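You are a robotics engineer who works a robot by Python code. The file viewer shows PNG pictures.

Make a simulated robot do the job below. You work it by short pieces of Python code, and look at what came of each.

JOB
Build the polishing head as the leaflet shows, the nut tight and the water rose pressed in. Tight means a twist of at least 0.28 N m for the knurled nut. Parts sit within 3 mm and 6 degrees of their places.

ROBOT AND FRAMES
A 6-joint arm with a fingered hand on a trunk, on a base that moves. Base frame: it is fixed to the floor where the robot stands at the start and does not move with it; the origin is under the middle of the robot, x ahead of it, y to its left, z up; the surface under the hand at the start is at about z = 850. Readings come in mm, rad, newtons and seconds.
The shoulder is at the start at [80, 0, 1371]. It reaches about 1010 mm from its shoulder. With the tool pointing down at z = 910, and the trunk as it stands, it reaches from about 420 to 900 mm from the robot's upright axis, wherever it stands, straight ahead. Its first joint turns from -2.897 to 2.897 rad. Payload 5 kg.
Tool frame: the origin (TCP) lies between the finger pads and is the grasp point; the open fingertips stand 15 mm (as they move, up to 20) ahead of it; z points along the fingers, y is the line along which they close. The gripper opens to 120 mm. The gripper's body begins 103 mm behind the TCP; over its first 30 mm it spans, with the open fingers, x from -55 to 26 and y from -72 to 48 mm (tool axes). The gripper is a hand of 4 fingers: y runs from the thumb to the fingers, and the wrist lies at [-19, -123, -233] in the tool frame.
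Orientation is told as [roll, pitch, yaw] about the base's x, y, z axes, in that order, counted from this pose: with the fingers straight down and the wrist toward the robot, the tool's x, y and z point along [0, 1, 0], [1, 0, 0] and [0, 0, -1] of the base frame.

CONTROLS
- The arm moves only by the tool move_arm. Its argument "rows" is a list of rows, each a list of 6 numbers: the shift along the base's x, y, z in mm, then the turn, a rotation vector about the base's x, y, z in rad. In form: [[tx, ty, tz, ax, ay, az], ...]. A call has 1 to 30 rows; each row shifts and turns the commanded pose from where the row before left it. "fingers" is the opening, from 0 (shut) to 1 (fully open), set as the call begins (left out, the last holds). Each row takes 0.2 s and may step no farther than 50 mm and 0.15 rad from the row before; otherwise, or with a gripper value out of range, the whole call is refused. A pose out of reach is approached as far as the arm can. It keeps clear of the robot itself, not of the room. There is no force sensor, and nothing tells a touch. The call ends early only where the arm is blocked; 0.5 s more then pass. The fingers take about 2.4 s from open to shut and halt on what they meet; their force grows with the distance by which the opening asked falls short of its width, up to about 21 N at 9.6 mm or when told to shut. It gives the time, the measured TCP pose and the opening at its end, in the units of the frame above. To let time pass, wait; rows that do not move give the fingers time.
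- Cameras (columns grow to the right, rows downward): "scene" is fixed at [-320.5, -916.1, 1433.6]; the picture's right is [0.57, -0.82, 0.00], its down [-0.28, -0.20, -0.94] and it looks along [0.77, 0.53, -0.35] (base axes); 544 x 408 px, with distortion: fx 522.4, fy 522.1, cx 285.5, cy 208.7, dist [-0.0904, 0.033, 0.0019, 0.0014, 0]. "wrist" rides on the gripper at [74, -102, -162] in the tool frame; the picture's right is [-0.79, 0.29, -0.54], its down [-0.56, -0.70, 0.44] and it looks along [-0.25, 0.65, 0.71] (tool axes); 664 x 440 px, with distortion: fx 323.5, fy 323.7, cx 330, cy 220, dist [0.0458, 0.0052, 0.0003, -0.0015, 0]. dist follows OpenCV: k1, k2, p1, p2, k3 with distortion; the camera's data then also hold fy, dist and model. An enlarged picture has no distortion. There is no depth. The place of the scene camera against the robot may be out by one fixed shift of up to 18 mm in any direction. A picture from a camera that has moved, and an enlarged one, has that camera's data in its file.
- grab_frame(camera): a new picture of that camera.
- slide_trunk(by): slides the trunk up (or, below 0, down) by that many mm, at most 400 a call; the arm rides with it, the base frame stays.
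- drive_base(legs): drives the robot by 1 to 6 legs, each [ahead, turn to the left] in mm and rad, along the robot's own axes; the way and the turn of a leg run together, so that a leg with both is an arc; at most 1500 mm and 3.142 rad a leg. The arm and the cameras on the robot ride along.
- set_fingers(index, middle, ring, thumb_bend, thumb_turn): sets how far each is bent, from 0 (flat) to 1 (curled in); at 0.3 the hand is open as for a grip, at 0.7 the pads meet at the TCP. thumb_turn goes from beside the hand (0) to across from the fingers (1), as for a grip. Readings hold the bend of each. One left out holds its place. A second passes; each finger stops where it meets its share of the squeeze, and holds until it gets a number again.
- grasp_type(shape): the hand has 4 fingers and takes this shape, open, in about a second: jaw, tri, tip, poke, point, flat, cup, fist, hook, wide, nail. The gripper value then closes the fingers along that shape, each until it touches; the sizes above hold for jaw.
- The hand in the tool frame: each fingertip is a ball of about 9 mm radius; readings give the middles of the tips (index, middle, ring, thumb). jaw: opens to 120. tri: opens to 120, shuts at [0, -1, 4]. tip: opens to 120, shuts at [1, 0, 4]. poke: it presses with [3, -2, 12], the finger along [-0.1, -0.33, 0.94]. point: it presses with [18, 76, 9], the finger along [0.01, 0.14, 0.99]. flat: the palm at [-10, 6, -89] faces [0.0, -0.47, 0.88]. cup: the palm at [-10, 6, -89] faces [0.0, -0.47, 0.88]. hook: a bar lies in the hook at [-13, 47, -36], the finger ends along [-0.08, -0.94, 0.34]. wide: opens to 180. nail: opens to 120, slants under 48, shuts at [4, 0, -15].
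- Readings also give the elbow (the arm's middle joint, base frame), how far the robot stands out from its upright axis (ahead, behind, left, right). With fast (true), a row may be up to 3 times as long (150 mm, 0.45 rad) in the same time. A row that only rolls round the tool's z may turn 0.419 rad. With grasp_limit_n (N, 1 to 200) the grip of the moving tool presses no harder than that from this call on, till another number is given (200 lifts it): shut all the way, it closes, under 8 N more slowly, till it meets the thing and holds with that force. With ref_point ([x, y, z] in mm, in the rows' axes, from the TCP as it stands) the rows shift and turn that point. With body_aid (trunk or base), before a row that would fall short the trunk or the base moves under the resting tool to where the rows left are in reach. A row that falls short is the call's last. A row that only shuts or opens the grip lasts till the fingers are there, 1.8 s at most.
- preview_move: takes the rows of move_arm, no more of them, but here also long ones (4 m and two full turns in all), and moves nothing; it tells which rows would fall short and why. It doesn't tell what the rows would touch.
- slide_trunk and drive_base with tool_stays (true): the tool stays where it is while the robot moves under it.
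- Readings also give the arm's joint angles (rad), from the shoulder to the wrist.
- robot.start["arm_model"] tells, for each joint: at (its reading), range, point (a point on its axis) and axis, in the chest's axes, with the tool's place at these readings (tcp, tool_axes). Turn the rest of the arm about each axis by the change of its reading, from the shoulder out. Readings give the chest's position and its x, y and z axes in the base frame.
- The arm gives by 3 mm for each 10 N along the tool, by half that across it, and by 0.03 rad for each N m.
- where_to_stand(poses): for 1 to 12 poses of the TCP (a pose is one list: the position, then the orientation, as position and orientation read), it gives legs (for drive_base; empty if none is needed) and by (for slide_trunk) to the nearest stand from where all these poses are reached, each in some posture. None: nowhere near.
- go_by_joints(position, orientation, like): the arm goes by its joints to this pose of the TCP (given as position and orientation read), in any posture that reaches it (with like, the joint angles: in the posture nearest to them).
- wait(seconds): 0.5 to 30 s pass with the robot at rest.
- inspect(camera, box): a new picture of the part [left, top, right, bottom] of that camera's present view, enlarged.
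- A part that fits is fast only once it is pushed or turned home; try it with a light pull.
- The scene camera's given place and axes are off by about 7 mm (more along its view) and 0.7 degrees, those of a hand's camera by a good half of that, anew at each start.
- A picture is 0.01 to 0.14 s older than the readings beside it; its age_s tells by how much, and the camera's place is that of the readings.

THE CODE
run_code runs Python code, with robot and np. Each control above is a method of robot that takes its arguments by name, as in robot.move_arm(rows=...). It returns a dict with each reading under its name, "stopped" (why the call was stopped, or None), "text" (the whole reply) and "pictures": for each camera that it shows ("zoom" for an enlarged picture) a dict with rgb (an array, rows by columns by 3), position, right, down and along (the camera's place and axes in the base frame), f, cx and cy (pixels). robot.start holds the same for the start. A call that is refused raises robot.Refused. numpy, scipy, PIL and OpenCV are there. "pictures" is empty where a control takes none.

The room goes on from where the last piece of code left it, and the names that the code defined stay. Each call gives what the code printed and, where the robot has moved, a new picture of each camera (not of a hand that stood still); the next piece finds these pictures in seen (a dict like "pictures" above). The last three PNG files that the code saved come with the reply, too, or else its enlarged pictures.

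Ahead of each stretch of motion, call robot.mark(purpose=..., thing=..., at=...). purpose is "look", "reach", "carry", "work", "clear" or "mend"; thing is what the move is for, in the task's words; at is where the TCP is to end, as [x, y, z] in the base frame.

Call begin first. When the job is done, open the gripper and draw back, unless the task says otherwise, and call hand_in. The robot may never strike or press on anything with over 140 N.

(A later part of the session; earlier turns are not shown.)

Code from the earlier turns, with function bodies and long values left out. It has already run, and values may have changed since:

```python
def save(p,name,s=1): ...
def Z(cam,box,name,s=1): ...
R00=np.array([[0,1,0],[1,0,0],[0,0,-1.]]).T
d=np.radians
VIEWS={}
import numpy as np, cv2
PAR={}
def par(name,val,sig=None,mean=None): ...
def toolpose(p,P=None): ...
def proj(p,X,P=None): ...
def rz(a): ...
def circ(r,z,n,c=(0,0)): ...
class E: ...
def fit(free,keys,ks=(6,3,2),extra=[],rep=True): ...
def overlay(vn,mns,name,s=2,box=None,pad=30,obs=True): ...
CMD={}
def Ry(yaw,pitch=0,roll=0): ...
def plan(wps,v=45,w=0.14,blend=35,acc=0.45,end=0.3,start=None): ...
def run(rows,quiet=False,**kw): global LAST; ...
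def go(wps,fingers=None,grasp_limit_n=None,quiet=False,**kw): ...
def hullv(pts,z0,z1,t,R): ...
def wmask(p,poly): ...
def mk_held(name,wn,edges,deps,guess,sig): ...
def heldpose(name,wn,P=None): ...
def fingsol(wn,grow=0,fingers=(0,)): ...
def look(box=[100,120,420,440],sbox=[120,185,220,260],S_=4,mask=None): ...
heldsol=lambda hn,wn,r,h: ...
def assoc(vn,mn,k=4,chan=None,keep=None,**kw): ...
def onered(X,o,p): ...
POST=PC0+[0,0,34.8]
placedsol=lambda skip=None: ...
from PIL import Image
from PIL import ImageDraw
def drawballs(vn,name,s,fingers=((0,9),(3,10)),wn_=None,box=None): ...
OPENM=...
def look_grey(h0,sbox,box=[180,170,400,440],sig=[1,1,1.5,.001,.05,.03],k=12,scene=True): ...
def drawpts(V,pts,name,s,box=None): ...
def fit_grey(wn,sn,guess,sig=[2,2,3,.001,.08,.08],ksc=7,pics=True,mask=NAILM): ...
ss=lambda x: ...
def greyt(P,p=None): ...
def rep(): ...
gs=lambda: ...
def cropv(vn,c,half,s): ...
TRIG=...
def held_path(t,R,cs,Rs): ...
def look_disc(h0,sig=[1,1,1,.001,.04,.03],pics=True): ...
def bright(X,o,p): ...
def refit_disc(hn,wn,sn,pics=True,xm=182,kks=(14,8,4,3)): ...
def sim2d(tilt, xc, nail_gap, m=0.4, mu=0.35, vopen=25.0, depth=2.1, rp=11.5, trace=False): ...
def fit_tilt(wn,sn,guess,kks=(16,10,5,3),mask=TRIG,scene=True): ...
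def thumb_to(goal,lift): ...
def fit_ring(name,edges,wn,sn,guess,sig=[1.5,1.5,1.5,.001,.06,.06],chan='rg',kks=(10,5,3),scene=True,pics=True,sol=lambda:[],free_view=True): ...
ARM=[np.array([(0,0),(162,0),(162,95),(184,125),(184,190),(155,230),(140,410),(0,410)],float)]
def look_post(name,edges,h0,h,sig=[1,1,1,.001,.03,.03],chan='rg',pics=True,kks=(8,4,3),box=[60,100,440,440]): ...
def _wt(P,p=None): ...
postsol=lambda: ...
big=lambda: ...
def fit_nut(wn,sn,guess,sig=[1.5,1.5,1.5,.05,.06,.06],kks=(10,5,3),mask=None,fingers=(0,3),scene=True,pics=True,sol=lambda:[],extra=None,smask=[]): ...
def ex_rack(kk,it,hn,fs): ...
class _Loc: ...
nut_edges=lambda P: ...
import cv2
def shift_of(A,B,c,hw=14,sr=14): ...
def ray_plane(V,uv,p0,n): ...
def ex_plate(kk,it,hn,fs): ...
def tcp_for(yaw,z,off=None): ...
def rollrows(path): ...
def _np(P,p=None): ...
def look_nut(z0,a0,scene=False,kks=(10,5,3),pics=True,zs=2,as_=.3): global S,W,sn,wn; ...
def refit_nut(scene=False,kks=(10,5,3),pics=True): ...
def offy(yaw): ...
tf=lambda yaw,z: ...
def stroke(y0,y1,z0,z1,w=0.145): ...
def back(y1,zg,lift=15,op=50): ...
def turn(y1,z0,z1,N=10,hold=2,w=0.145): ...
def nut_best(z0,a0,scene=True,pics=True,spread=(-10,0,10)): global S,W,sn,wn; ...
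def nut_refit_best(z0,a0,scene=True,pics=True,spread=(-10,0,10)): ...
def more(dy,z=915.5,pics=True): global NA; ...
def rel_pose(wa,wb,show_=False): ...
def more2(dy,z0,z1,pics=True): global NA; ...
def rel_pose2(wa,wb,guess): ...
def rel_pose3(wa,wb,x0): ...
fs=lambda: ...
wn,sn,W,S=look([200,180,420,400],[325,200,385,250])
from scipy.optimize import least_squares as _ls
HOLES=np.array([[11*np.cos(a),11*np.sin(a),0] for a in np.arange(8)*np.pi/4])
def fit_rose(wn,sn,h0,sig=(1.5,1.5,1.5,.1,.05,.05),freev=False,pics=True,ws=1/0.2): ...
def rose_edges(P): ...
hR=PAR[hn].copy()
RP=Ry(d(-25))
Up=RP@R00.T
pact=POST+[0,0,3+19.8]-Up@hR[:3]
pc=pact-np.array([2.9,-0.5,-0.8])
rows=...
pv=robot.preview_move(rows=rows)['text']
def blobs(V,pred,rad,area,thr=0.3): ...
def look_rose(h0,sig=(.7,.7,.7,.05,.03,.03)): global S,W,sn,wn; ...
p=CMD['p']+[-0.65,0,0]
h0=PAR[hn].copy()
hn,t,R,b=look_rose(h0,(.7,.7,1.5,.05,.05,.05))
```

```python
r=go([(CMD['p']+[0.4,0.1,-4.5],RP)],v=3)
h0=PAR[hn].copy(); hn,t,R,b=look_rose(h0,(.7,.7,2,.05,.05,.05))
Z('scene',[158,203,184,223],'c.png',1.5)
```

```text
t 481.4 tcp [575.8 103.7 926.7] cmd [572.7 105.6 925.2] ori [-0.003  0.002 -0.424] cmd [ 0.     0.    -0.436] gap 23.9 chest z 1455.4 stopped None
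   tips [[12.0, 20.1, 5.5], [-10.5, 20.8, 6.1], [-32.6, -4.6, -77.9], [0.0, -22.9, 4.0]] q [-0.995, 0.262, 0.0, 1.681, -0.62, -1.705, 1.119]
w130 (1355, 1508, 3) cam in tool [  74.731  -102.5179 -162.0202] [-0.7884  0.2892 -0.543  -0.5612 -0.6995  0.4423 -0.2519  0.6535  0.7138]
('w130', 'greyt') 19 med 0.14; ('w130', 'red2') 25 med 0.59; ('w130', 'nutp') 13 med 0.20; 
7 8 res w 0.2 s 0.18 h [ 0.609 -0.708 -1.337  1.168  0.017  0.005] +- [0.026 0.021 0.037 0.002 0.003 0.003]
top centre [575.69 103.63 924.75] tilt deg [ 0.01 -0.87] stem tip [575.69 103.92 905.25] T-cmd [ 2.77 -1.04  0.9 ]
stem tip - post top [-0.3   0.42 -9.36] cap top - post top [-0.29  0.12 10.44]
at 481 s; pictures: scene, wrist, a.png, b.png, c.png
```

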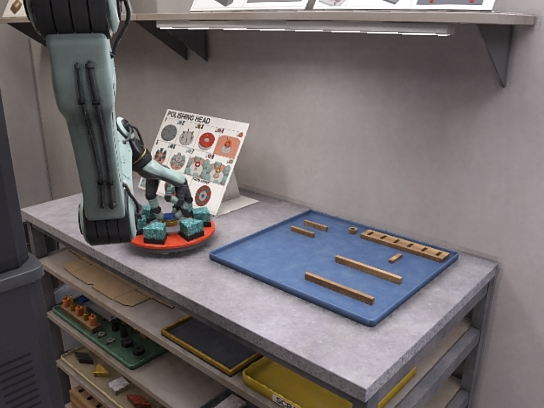

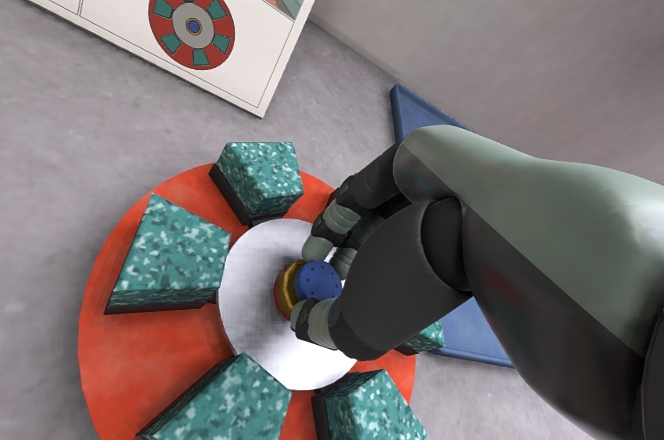

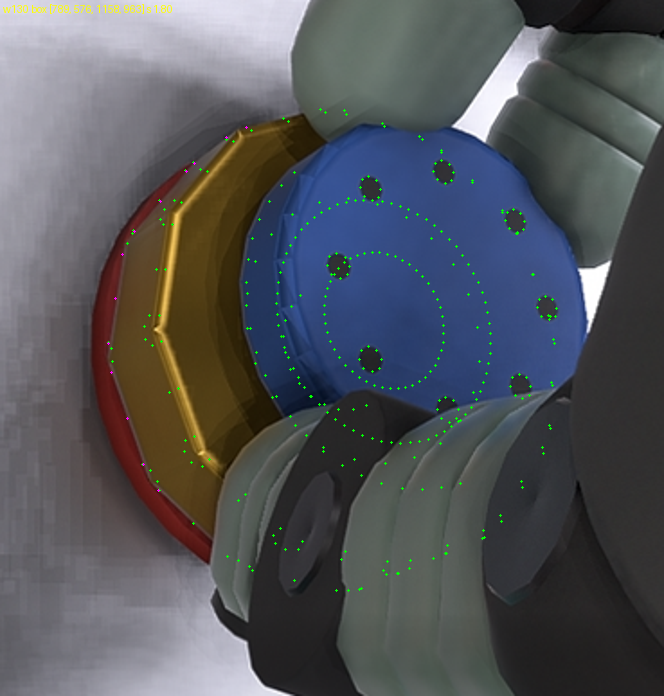

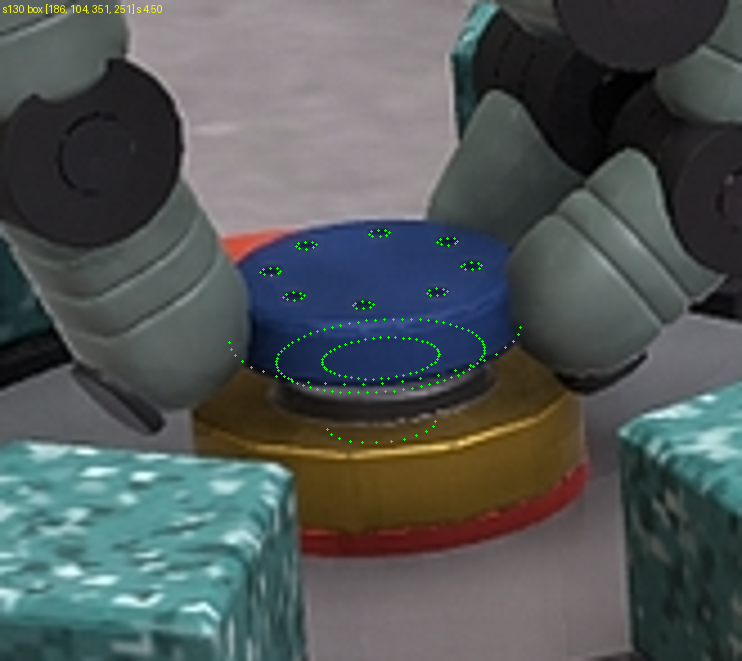

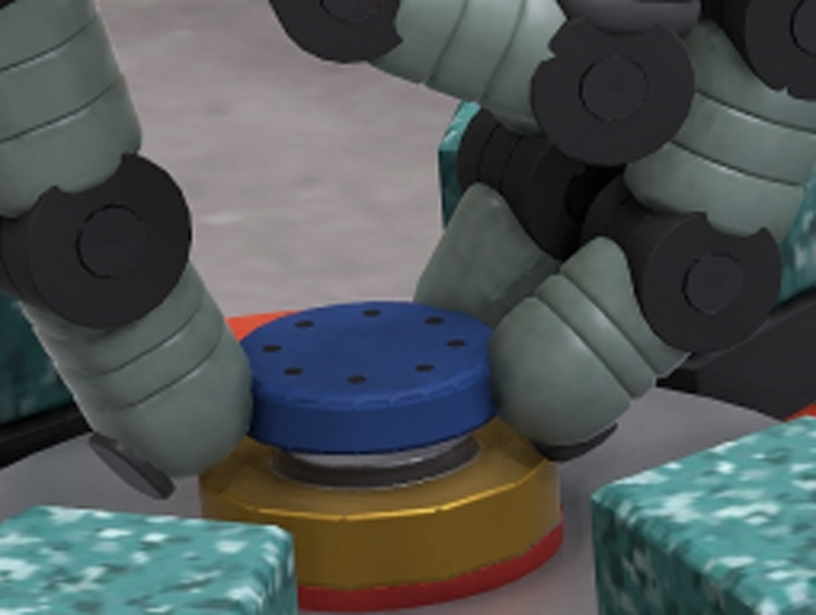

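```python
robot.mark(purpose='reach',thing='water rose',at=[575,104,943])
r=run([[0]*6,[0,0,6,0,0,0],[-0.6,0,8,0,0,0],[-0.5,0,4.5,0,0,0]],fingers=38/120)
r=run([[0]*6],fingers=0,grasp_limit_n=12)
wn,sn,W,S=look([60,100,440,440]); S['masks']=ARM
def rose_z(sn,z0=924):
    S=VIEWS[sn]; best=None
    for z in np.arange(z0-4,z0+2.1,1.0):
        for a in np.arange(0,45,5):
            X=HOLES@rz(d(a)).T+[576.05,103.65,z]; ps=blobs(S,proj(S,X),6,(3,45))
            if len(ps)<3: continue
            J=[j for j,_ in ps]; U=np.array([u for _,u in ps])
            f=lambda x:np.r_[(proj(S,HOLES[J]@rz(x[3]).T+x[:3])-U).ravel()/0.2,(x[:2]-[576.05,103.65])/0.15]
            s=_ls(f,[576.05,103.65,z,d(a)],loss='soft_l1'); sc=-len(ps)+s.cost/len(ps)
            if best is None or sc<best[0]: best=(sc,s.x,len(ps),np.abs(s.fun[:-2]).mean()*.2)
    if best: print('rose top',best[1][:3].round(2),'angle',np.degrees(best[1][3]).round(1),best[2],'holes res',round(best[3],2))
    return best
rose_z(sn); rose_z('s130')
Z('scene',[158,200,184,220],'c.png',1.5); Z('wrist',[260,215,380,345],'a.png',1.3)
```

```text
t 483.4 tcp [574.8 104.2 943.5] cmd [571.6 105.6 943.7] ori [-0.003  0.004 -0.424] cmd [ 0.     0.    -0.436] gap 37.9 chest z 1455.3 stopped None
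   tips [[11.7, 29.1, 5.5], [-11.1, 29.5, 5.1], [-33.4, -7.6, -66.3], [-0.6, -30.5, 3.8]] q [-0.993, 0.272, 0.0, 1.721, -0.623, -1.744, 1.089]
t 485.1 tcp [574.7 104.1 943.2] cmd [571.6 105.6 943.7] ori [-0.003  0.004 -0.424] cmd [ 0.     0.    -0.436] gap 0.0 chest z 1455.3 stopped None
   tips [[11.4, 5.2, 5.0], [-11.2, 5.1, 4.6], [-33.4, -7.6, -66.3], [-0.4, -7.8, 2.8]] q [-0.993, 0.272, 0.0, 1.719, -0.623, -1.744, 1.089]
w131 (1355, 1508, 3) cam in tool [  73.806  -101.001  -162.5194] [-0.7883  0.2902 -0.5425 -0.5619 -0.6988  0.4427 -0.2506  0.6538  0.714 ]
rose top [575.71 103.88 921.62] angle 43.3 7 holes res 0.16
rose top [575.88 103.78 924.67] angle 42.4 8 holes res 0.17
at 485 s; pictures: scene, wrist, c.png, a.png
```

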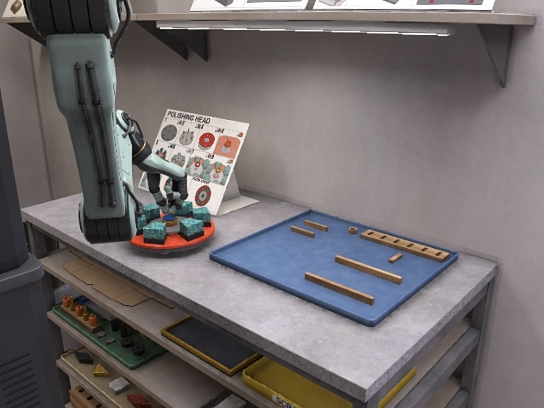

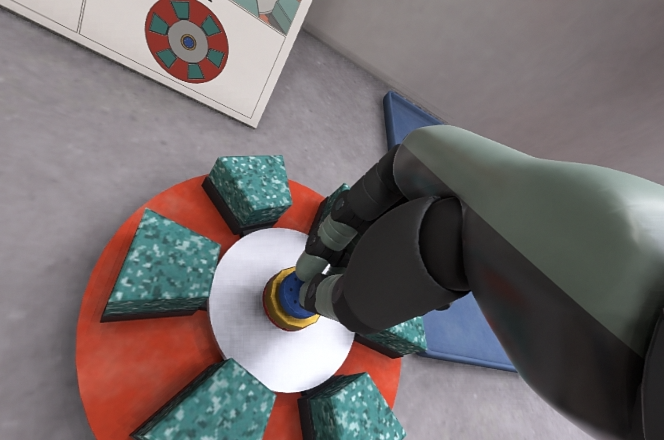

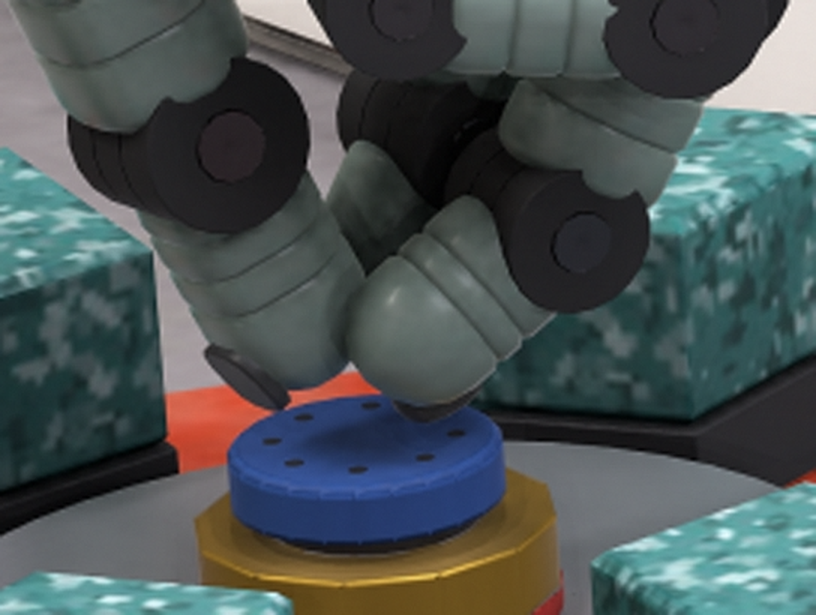

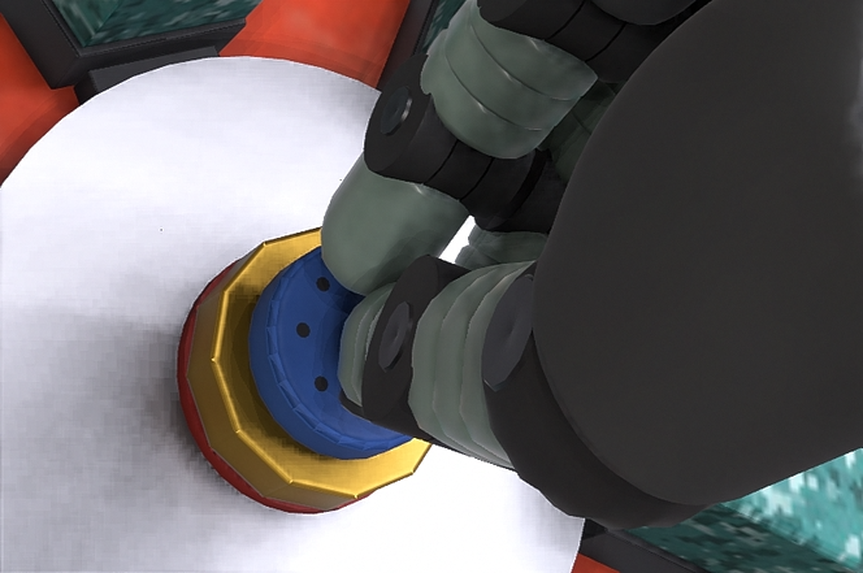

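```python
robot.mark(purpose='work',thing='water rose',at=[575,104,935])
r=run([[0.4,-0.2,-3,0,0,0],[0.3,-0.1,-3.5,0,0,0],[0,0,-2.5,0,0,0],[0,0,-2.5,0,0,0],[0,0,-2.2,0,0,0],[0,0,-1.5,0,0,0],[0]*6])
wn,sn,W,S=look([60,100,440,440]); S['masks']=ARM; W['masks']=[wmask(W,TRIG)]
big=lambda:[(V-V.mean(0))*1.08+V.mean(0) for V in placedsol()]; fs=lambda:fingsol(wn,1.5,(0,1,3)); ns=lambda:[hullv(circ(23,0,24)[0][:,:2],-10,11,PAR['nutp'][:3],np.eye(3))]
def camfit():
    for it,kk in enumerate((8,4,3)):
        ks=[]
        if assoc(wn,'greyt',k=kk+2,tags=['otop'],sig=0.6,solids=lambda:fs()+big()+ns(),keep=bright): ks.append((wn,'greyt'))
        if assoc(wn,'red2',k=kk,tags=['otop'],chan='rg' if it==0 else None,solids=lambda:big()+gs()+fs(),sig=0.9,keep=onered): ks.append((wn,'red2'))
        fit(['v_'+wn],ks,ks=(0,),rep=it==2)
    T,_=toolpose(VIEWS[wn]); print('T',T.round(2),'T-cmd',(T-CMD['p']).round(2)); return T
camfit(); rose_z(sn,922)
Z('scene',[158,200,184,220],'c.png',1.5); Z('wrist',[260,215,380,345],'a.png',1.3)
```

```text
t 486.7 tcp [575.1 103.8 936.4] cmd [572.3 105.3 928.5] ori [ 0.005  0.    -0.423] cmd [ 0.     0.    -0.436] gap 0.0 chest z 1455.4 stopped None
   tips [[9.8, 4.8, 3.7], [-12.0, 3.9, 3.8], [-33.0, -5.5, -78.6], [0.0, -5.7, 2.9]] q [-0.993, 0.267, 0.0, 1.7, -0.621, -1.719, 1.108]
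w132 (1355, 1508, 3) cam in tool [  73.4831 -100.9284 -161.5346] [-0.7889  0.2879 -0.543  -0.5601 -0.7003  0.4425 -0.2529  0.6532  0.7137]
('w132', 'greyt') 21 med 0.10; ('w132', 'red2') 26 med 0.57; 
T [575.83 104.13 935.84] T-cmd [ 3.57 -1.14  7.35]
at 487 s; pictures: scene, wrist, c.png, a.png
```

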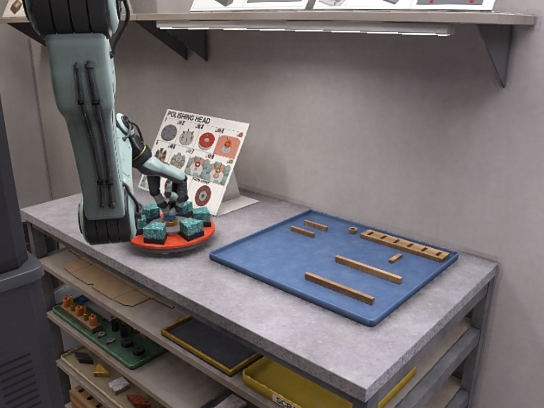

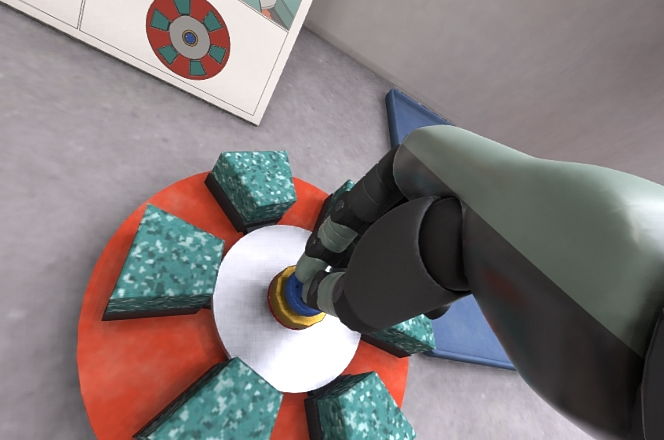

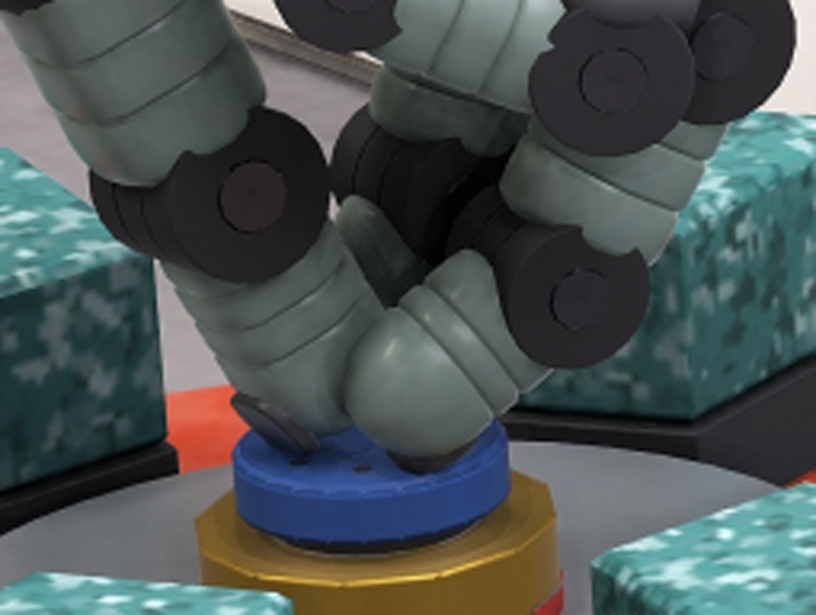

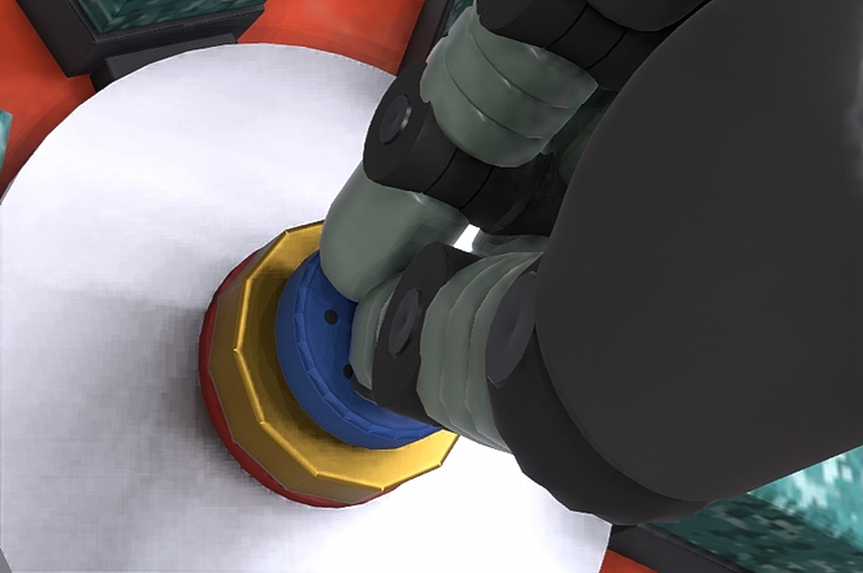

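```python
robot.mark(purpose='work',thing='water rose',at=[575,104,926])
r=run([[0,0,5,0,0,0],[0,0,5,0,0,0],[0,0,2.5,0,0,0],[0]*6,[0]*6,[0.2,0.1,-4,0,0,0],[0.2,0.1,-7,0,0,0],[0,0,-4.3,0,0,0]],fingers=38/120)
wn,sn,W,S=look([60,100,440,440]); S['masks']=ARM; W['masks']=[wmask(W,TRIG)]
T=camfit(); b0=rose_z(sn,922); Z('scene',[158,203,184,223],'a.png',1.5)
if 924.5<T[2]<927:
    r=run([[0]*6]*3,fingers=0,grasp_limit_n=5)
    r=run([[0,0,1.2,0,0,0],[0,0,1.3,0,0,0],[0]*6])
    wn,sn,W,S=look([60,100,440,440]); S['masks']=ARM; W['masks']=[wmask(W,TRIG)]
    T=camfit(); b1=rose_z(sn,923); Z('scene',[158,203,184,223],'b.png',1.5)
```

```text
t 488.6 tcp [574.5 104.3 925.3] cmd [572.7 105.5 925.7] ori [-0.004  0.003 -0.424] cmd [ 0.     0.    -0.436] gap 38.8 chest z 1455.6 stopped None
   tips [[11.3, 28.5, 4.6], [-11.4, 28.1, 5.3], [-32.7, -8.1, -65.3], [-0.4, -30.4, 3.0]] q [-0.995, 0.26, 0.0, 1.682, -0.62, -1.705, 1.119]
w133 (1355, 1508, 3) cam in tool [  73.3168 -100.355  -161.1942] [-0.7887  0.2896 -0.5422 -0.5611 -0.6996  0.4424 -0.2512  0.6532  0.7143]
('w133', 'greyt') 18 med 0.06; ('w133', 'red2') 25 med 0.58; 
T [575.06 104.08 925.02] T-cmd [ 2.4  -1.39 -0.67]
rose top [576.14 103.58 921.7 ] angle -1.5 8 holes res 0.31
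t 490.3 tcp [576.2 103.3 926. ] cmd [572.7 105.5 925.7] ori [-0.003  0.001 -0.424] cmd [ 0.     0.    -0.436] gap 28.8 chest z 1455.7 stopped None
   tips [[11.2, 20.9, 5.1], [-11.5, 24.2, 5.1], [-32.7, -7.1, -74.1], [0.7, -24.3, 3.2]] q [-0.995, 0.26, 0.0, 1.682, -0.621, -1.705, 1.119]
t 491.1 tcp [576.4 103.3 926.4] cmd [572.7 105.5 928.2] ori [-0.004  0.001 -0.424] cmd [ 0.     0.    -0.436] gap 28.6 chest z 1455.6 stopped None
   tips [[11.2, 20.9, 5.1], [-11.5, 24.2, 5.1], [-33.2, -5.3, -75.9], [0.7, -24.3, 3.2]] q [-0.993, 0.26, 0.0, 1.684, -0.62, -1.707, 1.115]
w134 (1355, 1508, 3) cam in tool [  72.9961 -102.1946 -162.0912] [-0.7893  0.2886 -0.542  -0.5596 -0.7014  0.4414 -0.2528  0.6517  0.7151]
('w134', 'greyt') 19 med 0.04; ('w134', 'red2') 26 med 0.70; 
T [576.18 103.53 926.17] T-cmd [ 3.52 -1.94 -2.01]
rose top [576.13 103.59 921.58] angle 43.3 8 holes res 0.23
at 491 s; pictures: scene, wrist, a.png, b.png
```

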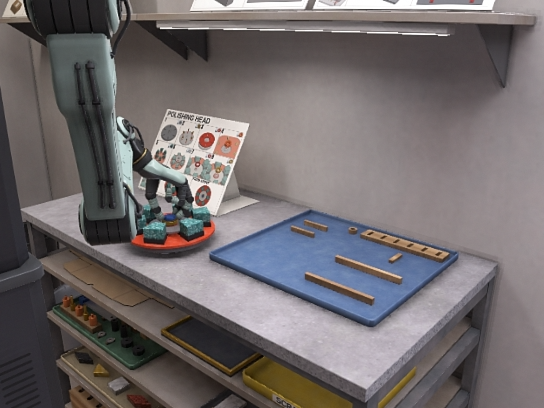

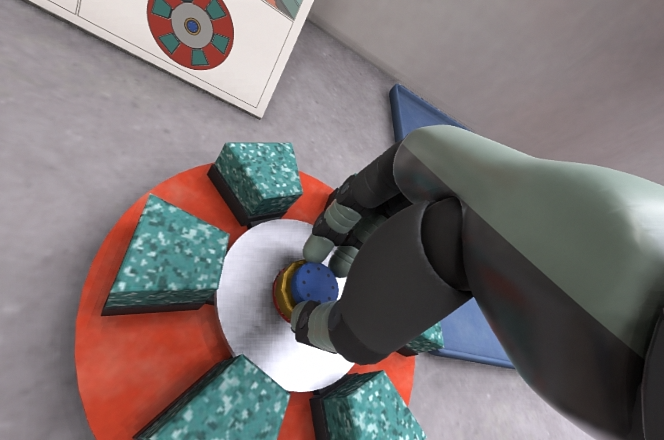

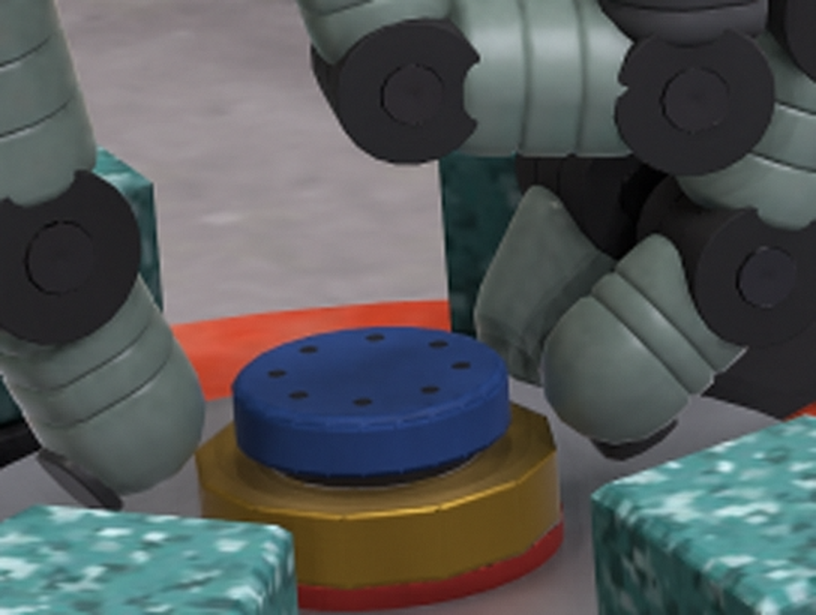

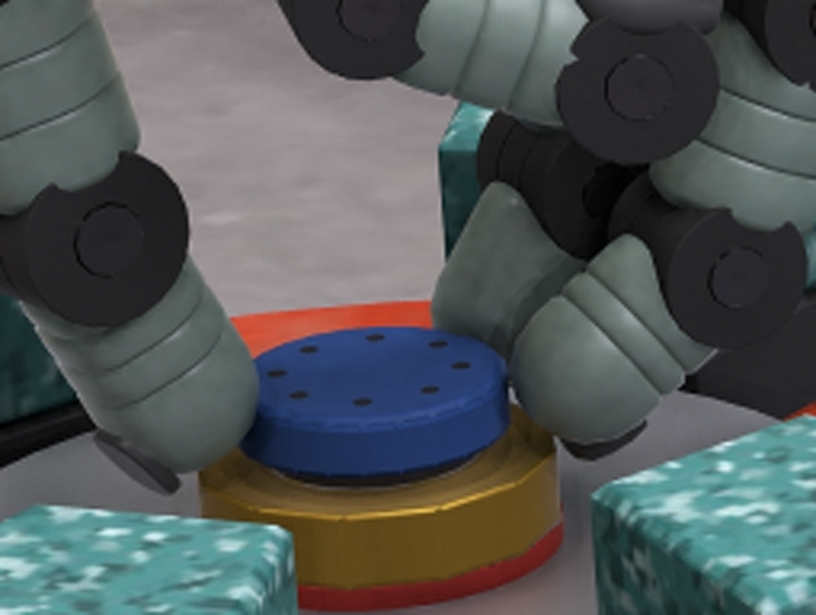

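```python
r=run([[0,0,1.0,0,0,0],[0,0,1.2,0,0,0]])
wn,sn,W,S=look([60,100,440,440]); S['masks']=ARM; W['masks']=[wmask(W,TRIG)]
T=camfit(); b1=rose_z(sn,923); Z('scene',[158,203,184,223],'b.png',1.5); Z('wrist',[260,215,380,345],'a.png',1.3)
```

```text
t 492.0 tcp [574.4 104.9 929.2] cmd [572.7 105.5 930.4] ori [-0.002  0.003 -0.423] cmd [ 0.     0.    -0.436] gap 24.9 chest z 1455.7 stopped None
   tips [[10.7, 19.7, 5.3], [-10.7, 20.7, 4.0], [-33.2, -5.3, -75.9], [0.2, -20.6, 3.2]] q [-0.993, 0.262, 0.0, 1.693, -0.62, -1.714, 1.112]
w135 (1355, 1508, 3) cam in tool [  74.1277 -101.1202 -162.646 ] [-0.7893  0.2881 -0.5422 -0.5598 -0.7005  0.4426 -0.2523  0.6529  0.7142]
('w135', 'greyt') 21 med 0.05; ('w135', 'red2') 26 med 0.61; 
T [575.48 104.11 929.89] T-cmd [ 2.82 -1.36 -0.5 ]
rose top [576.11 103.6  921.63] angle 43.9 7 holes res 0.21
at 492 s; pictures: scene, wrist, b.png, a.png
```

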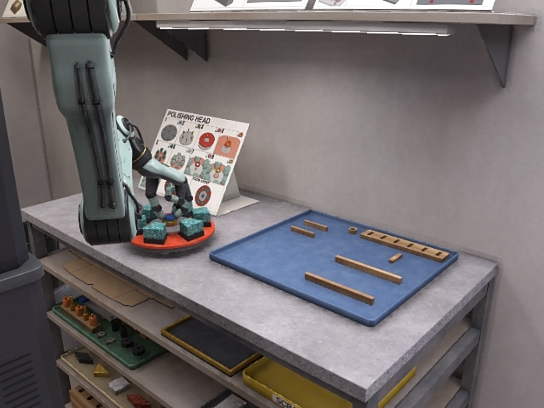

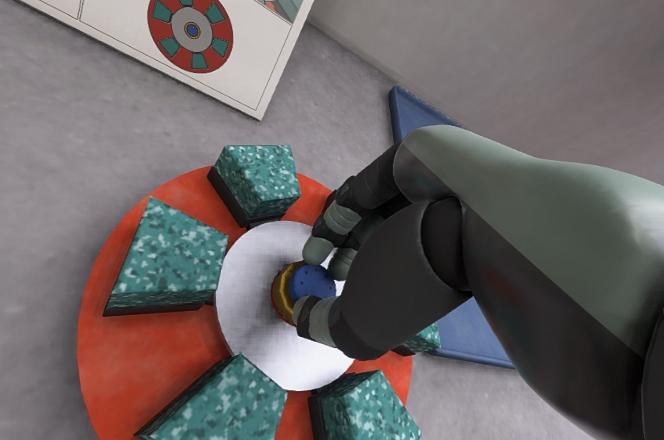

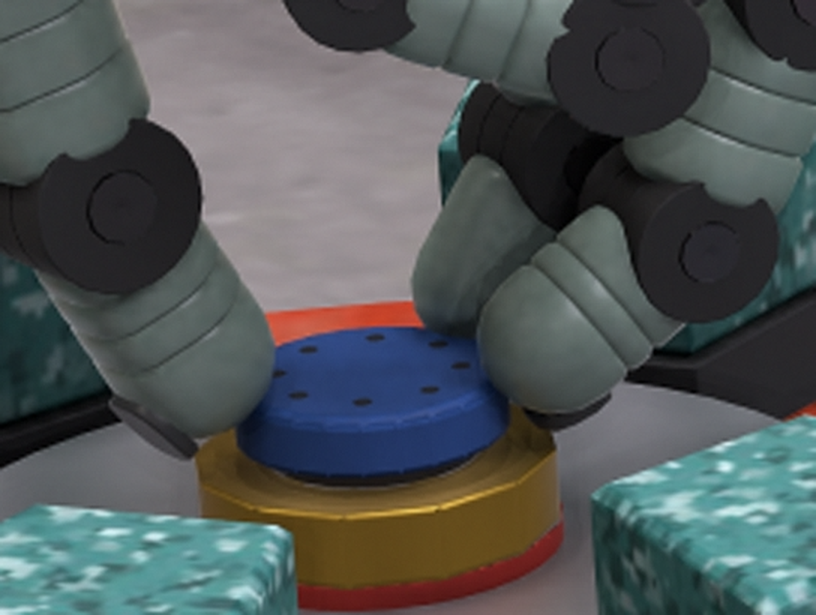

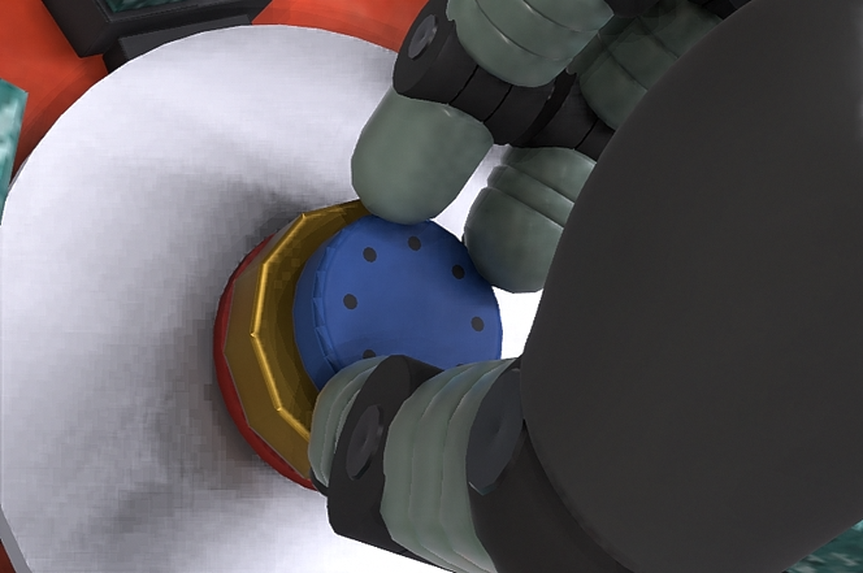

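```python
robot.mark(purpose='clear',thing='water rose',at=[570,10,1030])
rows=[[0]*6]+plan([(CMD['p']+[0,0,40],Ry(d(-20))),(np.array([568,10,1030.]),Ry(d(5)))],v=30,w=0.12,blend=15)
pv=robot.preview_move(rows=rows)['text']; print(len(rows),pv[:80])
rows=[[0,0,2,0,0,0]]+rows[1:]
if pv.startswith('every row'):
    r=run(rows,fingers=1.0,grasp_limit_n=200)
    wn,sn,W,S=look([30,90,330,400]); save(W,'a.png',0.85); Z('scene',[115,185,225,265],'b.png',1.6); print(r['finger_gap'])
```

```text
8 every row is in reach
fingertips at the last pose, as now bent (base frame): [[5
t 494.1 tcp [ 570.9    7.7 1032.3] cmd [ 568.   10. 1032.] ori [-0.006 -0.002  0.106] cmd [-0.     0.     0.087] gap 118.0 chest z 1455.6 stopped None
   tips [[12.4, 68.3, 4.0], [-10.6, 68.5, 4.6], [-33.1, -9.1, -66.0], [-0.3, -69.1, 2.9]] q [-0.714, 0.127, 0.0, 2.211, -0.288, -1.742, 0.333]
w136 (1240, 1186, 3) cam in tool [  75.0925 -101.1012 -161.056 ] [-0.7886  0.2881 -0.5433 -0.5606 -0.6999  0.4426 -0.2528  0.6535  0.7134]
118.0
at 494 s; pictures: scene, wrist, a.png, b.png
```

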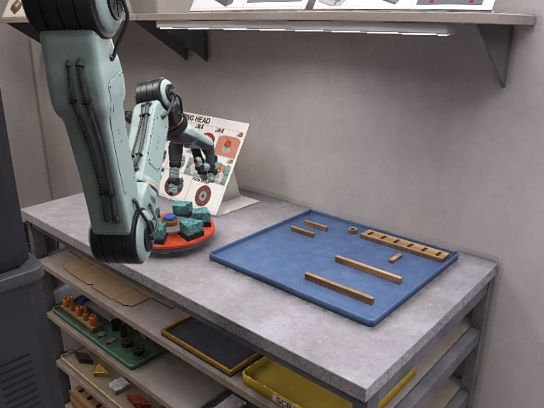

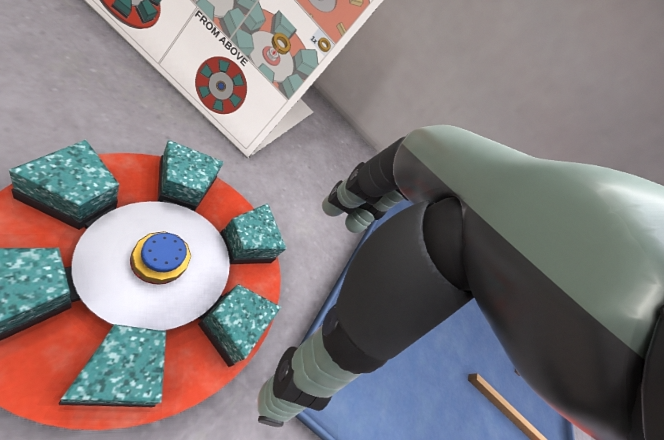

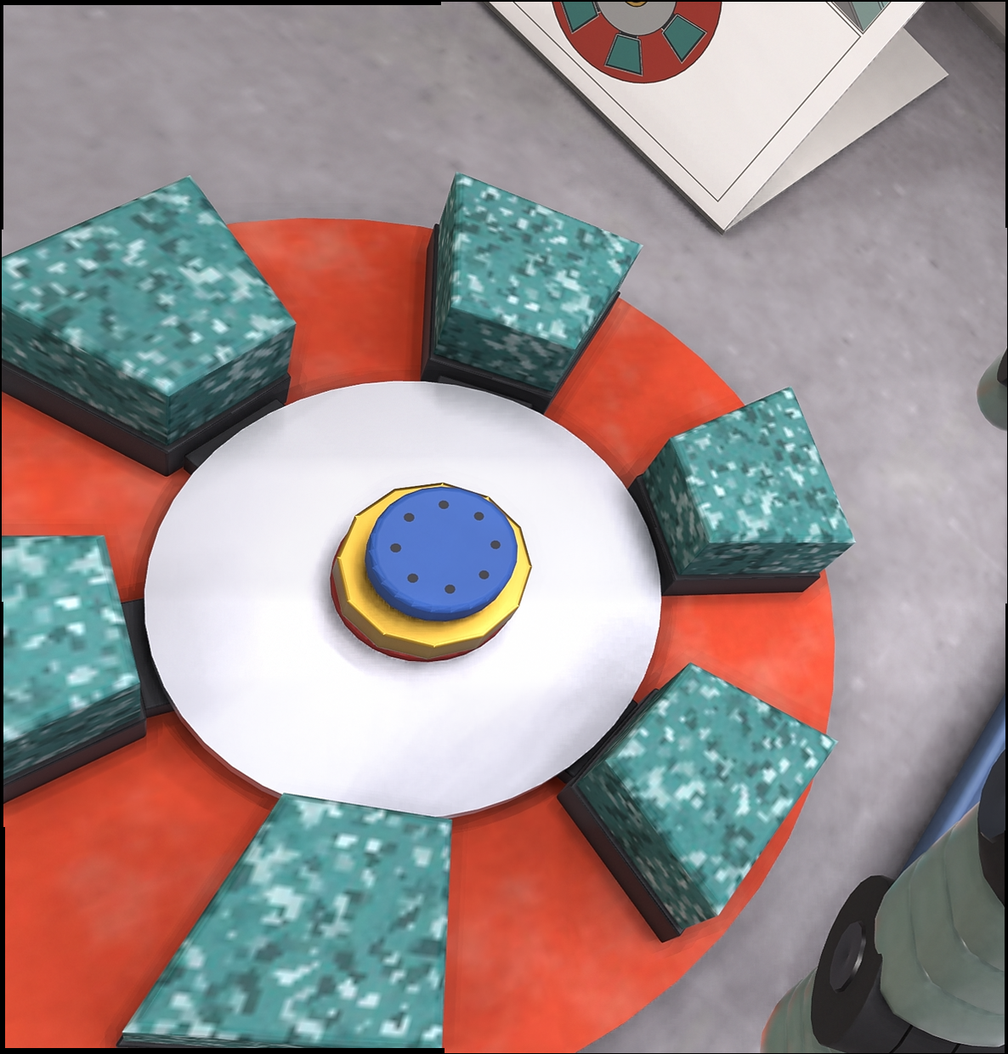

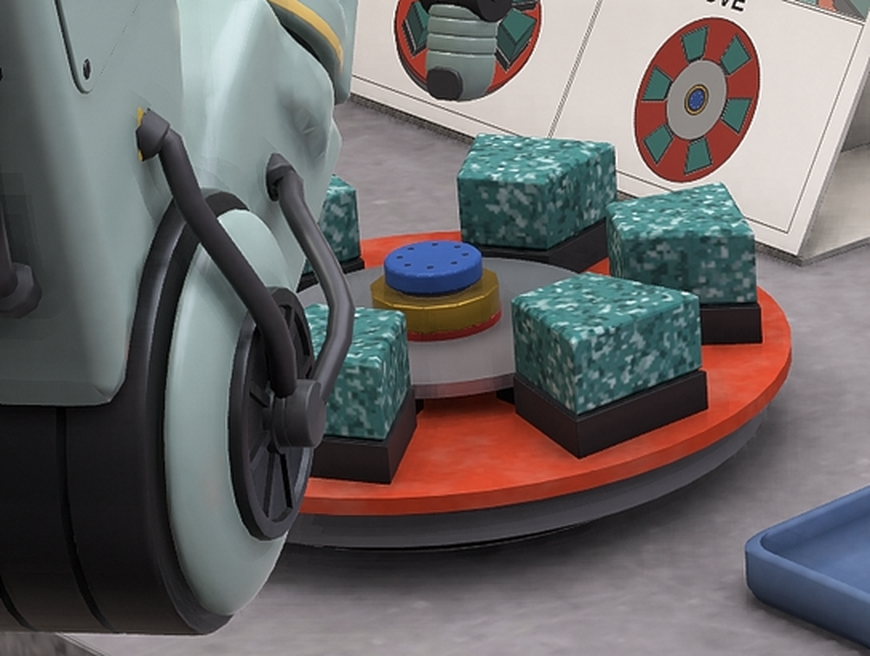

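```python
wn,sn,W,S=look([0,110,320,440]); W['masks']=[wmask(W,OPENM)]
fs=lambda:fingsol(wn,1.5,(0,1,3)); rs=lambda:[hullv(circ(16.3,0,24)[0][:,:2],-8,0.3,np.array([576.1,103.6,921.6]),np.eye(3))]
par('nutp',[576.1,103.7,910.95,d(-1433),0,0],[.3,.3,.5,.1,.01,.01])
for it,kk in enumerate((8,4,3)):
    ks=[]
    if assoc(wn,'greyt',k=kk+2,tags=['otop'],sig=0.6,solids=lambda:fs()+big()+ns(),keep=bright): ks.append((wn,'greyt'))
    if assoc(wn,'red2',k=kk,tags=['otop'],chan='rg' if it==0 else None,solids=lambda:big()+gs()+fs(),sig=0.9,keep=onered): ks.append((wn,'red2'))
    if assoc(wn,'nutp',k=kk,sil=True,sig=0.8,solids=lambda:fs()+rs()): ks.append((wn,'nutp'))
    SD=fit(['v_'+wn,'nutp'],ks,ks=(0,),rep=it==2)
print('nut',PAR['nutp'][:3].round(2),np.degrees(PAR['nutp'][3]).round(1)); rose_z(sn,922)
im=Image.fromarray(np.asarray(W['rgb']).astype('uint8')); dr=ImageDraw.Draw(im)
for V in placedsol():
    top=V[V[:,2]>925]
    if len(top)<4: continue
    uv=proj(W,top); dr.line([tuple(u) for u in uv]+[tuple(uv[0])],fill=(255,255,0),width=1)
for u,v in proj(W,HOLES@rz(d(43.5)).T+[576.1,103.6,921.62]): dr.ellipse([u-2,v-2,u+2,v+2],fill=(255,255,0))
im.save('a.png'); Z('scene',[270,195,470,335],'b.png',1.5)
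```

```text
w137 (1316, 1257, 3) cam in tool [  75.0925 -101.1012 -161.056 ] [-0.7886  0.2881 -0.5433 -0.5606 -0.6999  0.4426 -0.2528  0.6535  0.7134]
('w137', 'greyt') 43 med 0.17; ('w137', 'red2') 36 med 0.26; ('w137', 'nutp') 35 med 0.29; 
nut [575.94 103.73 911.38] -1432.7
rose top [576.1 103.6 921.6] angle -1.5 8 holes res 0.12
at 494 s; pictures: a.png, b.png
```

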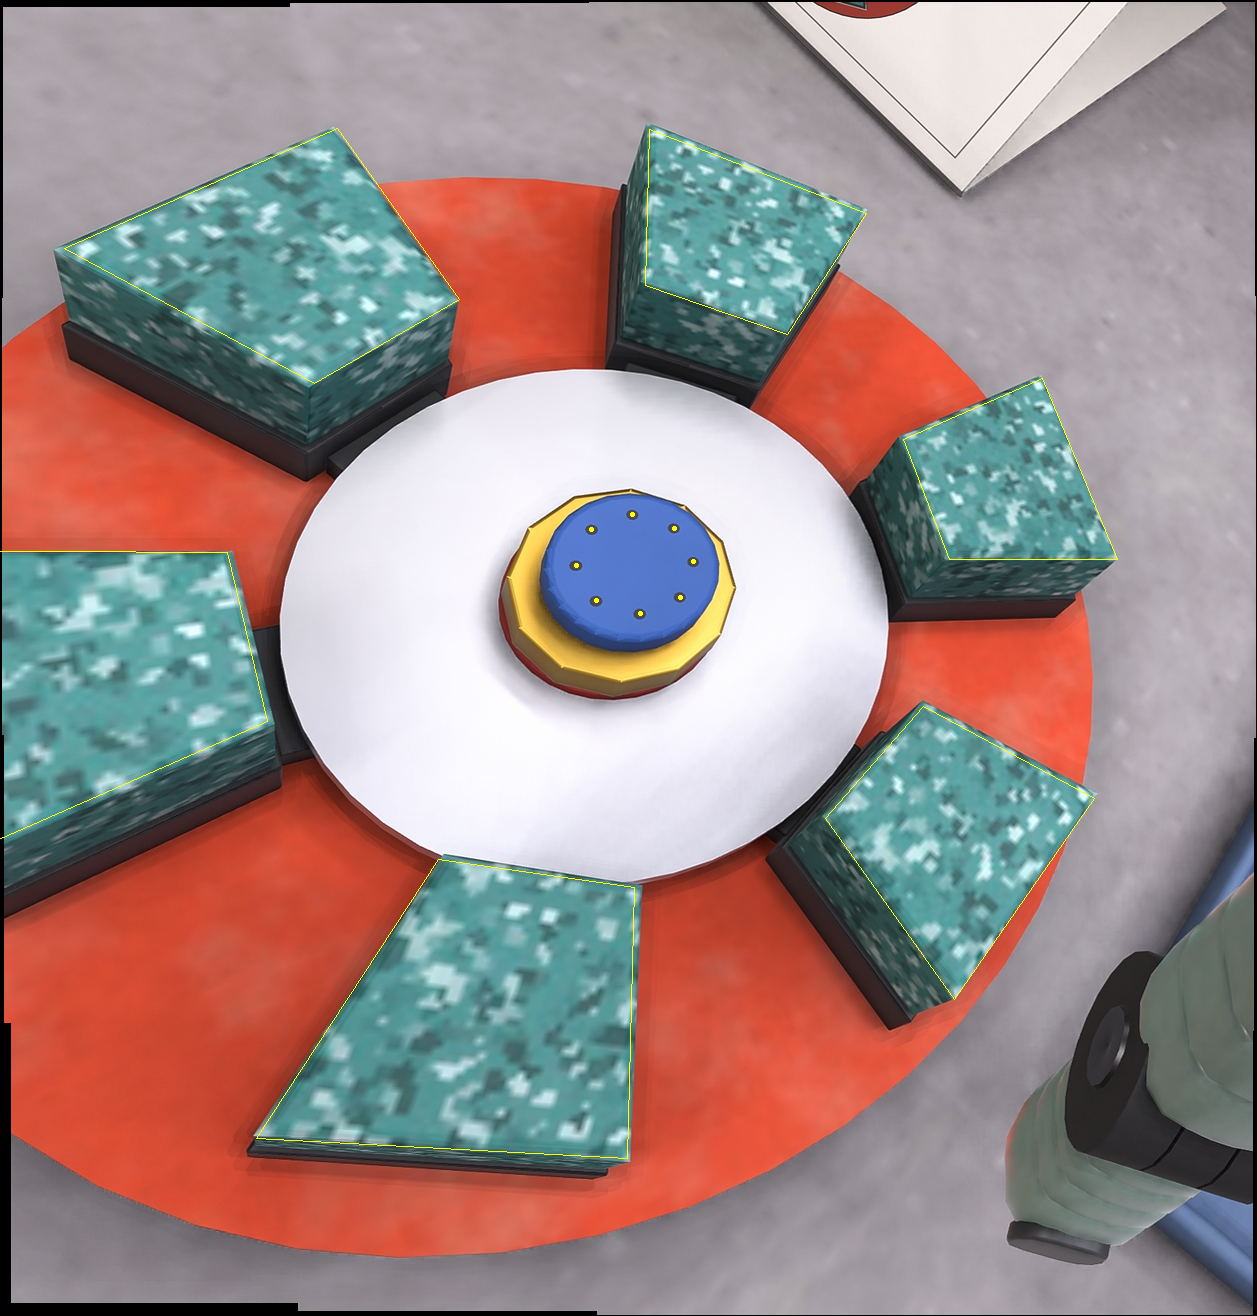

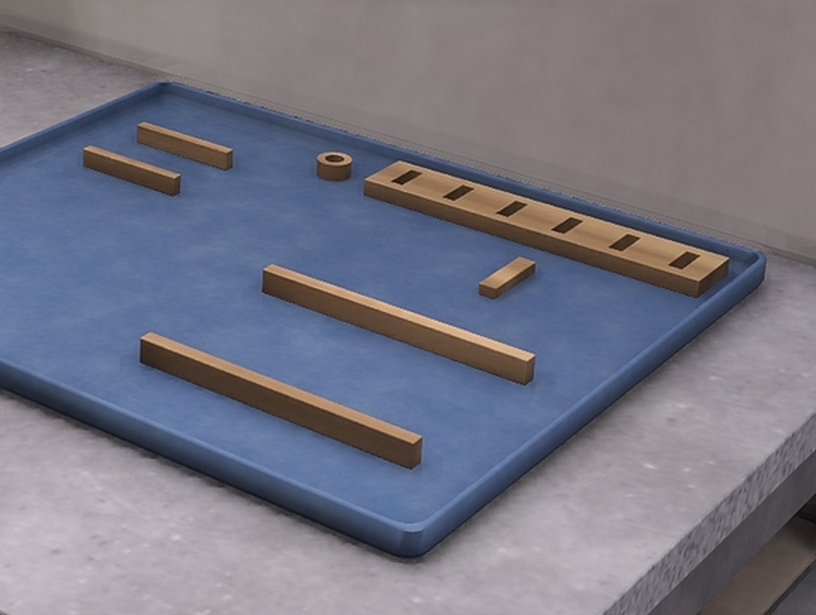

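Request:
hand_in()

```text
Handed in.
```

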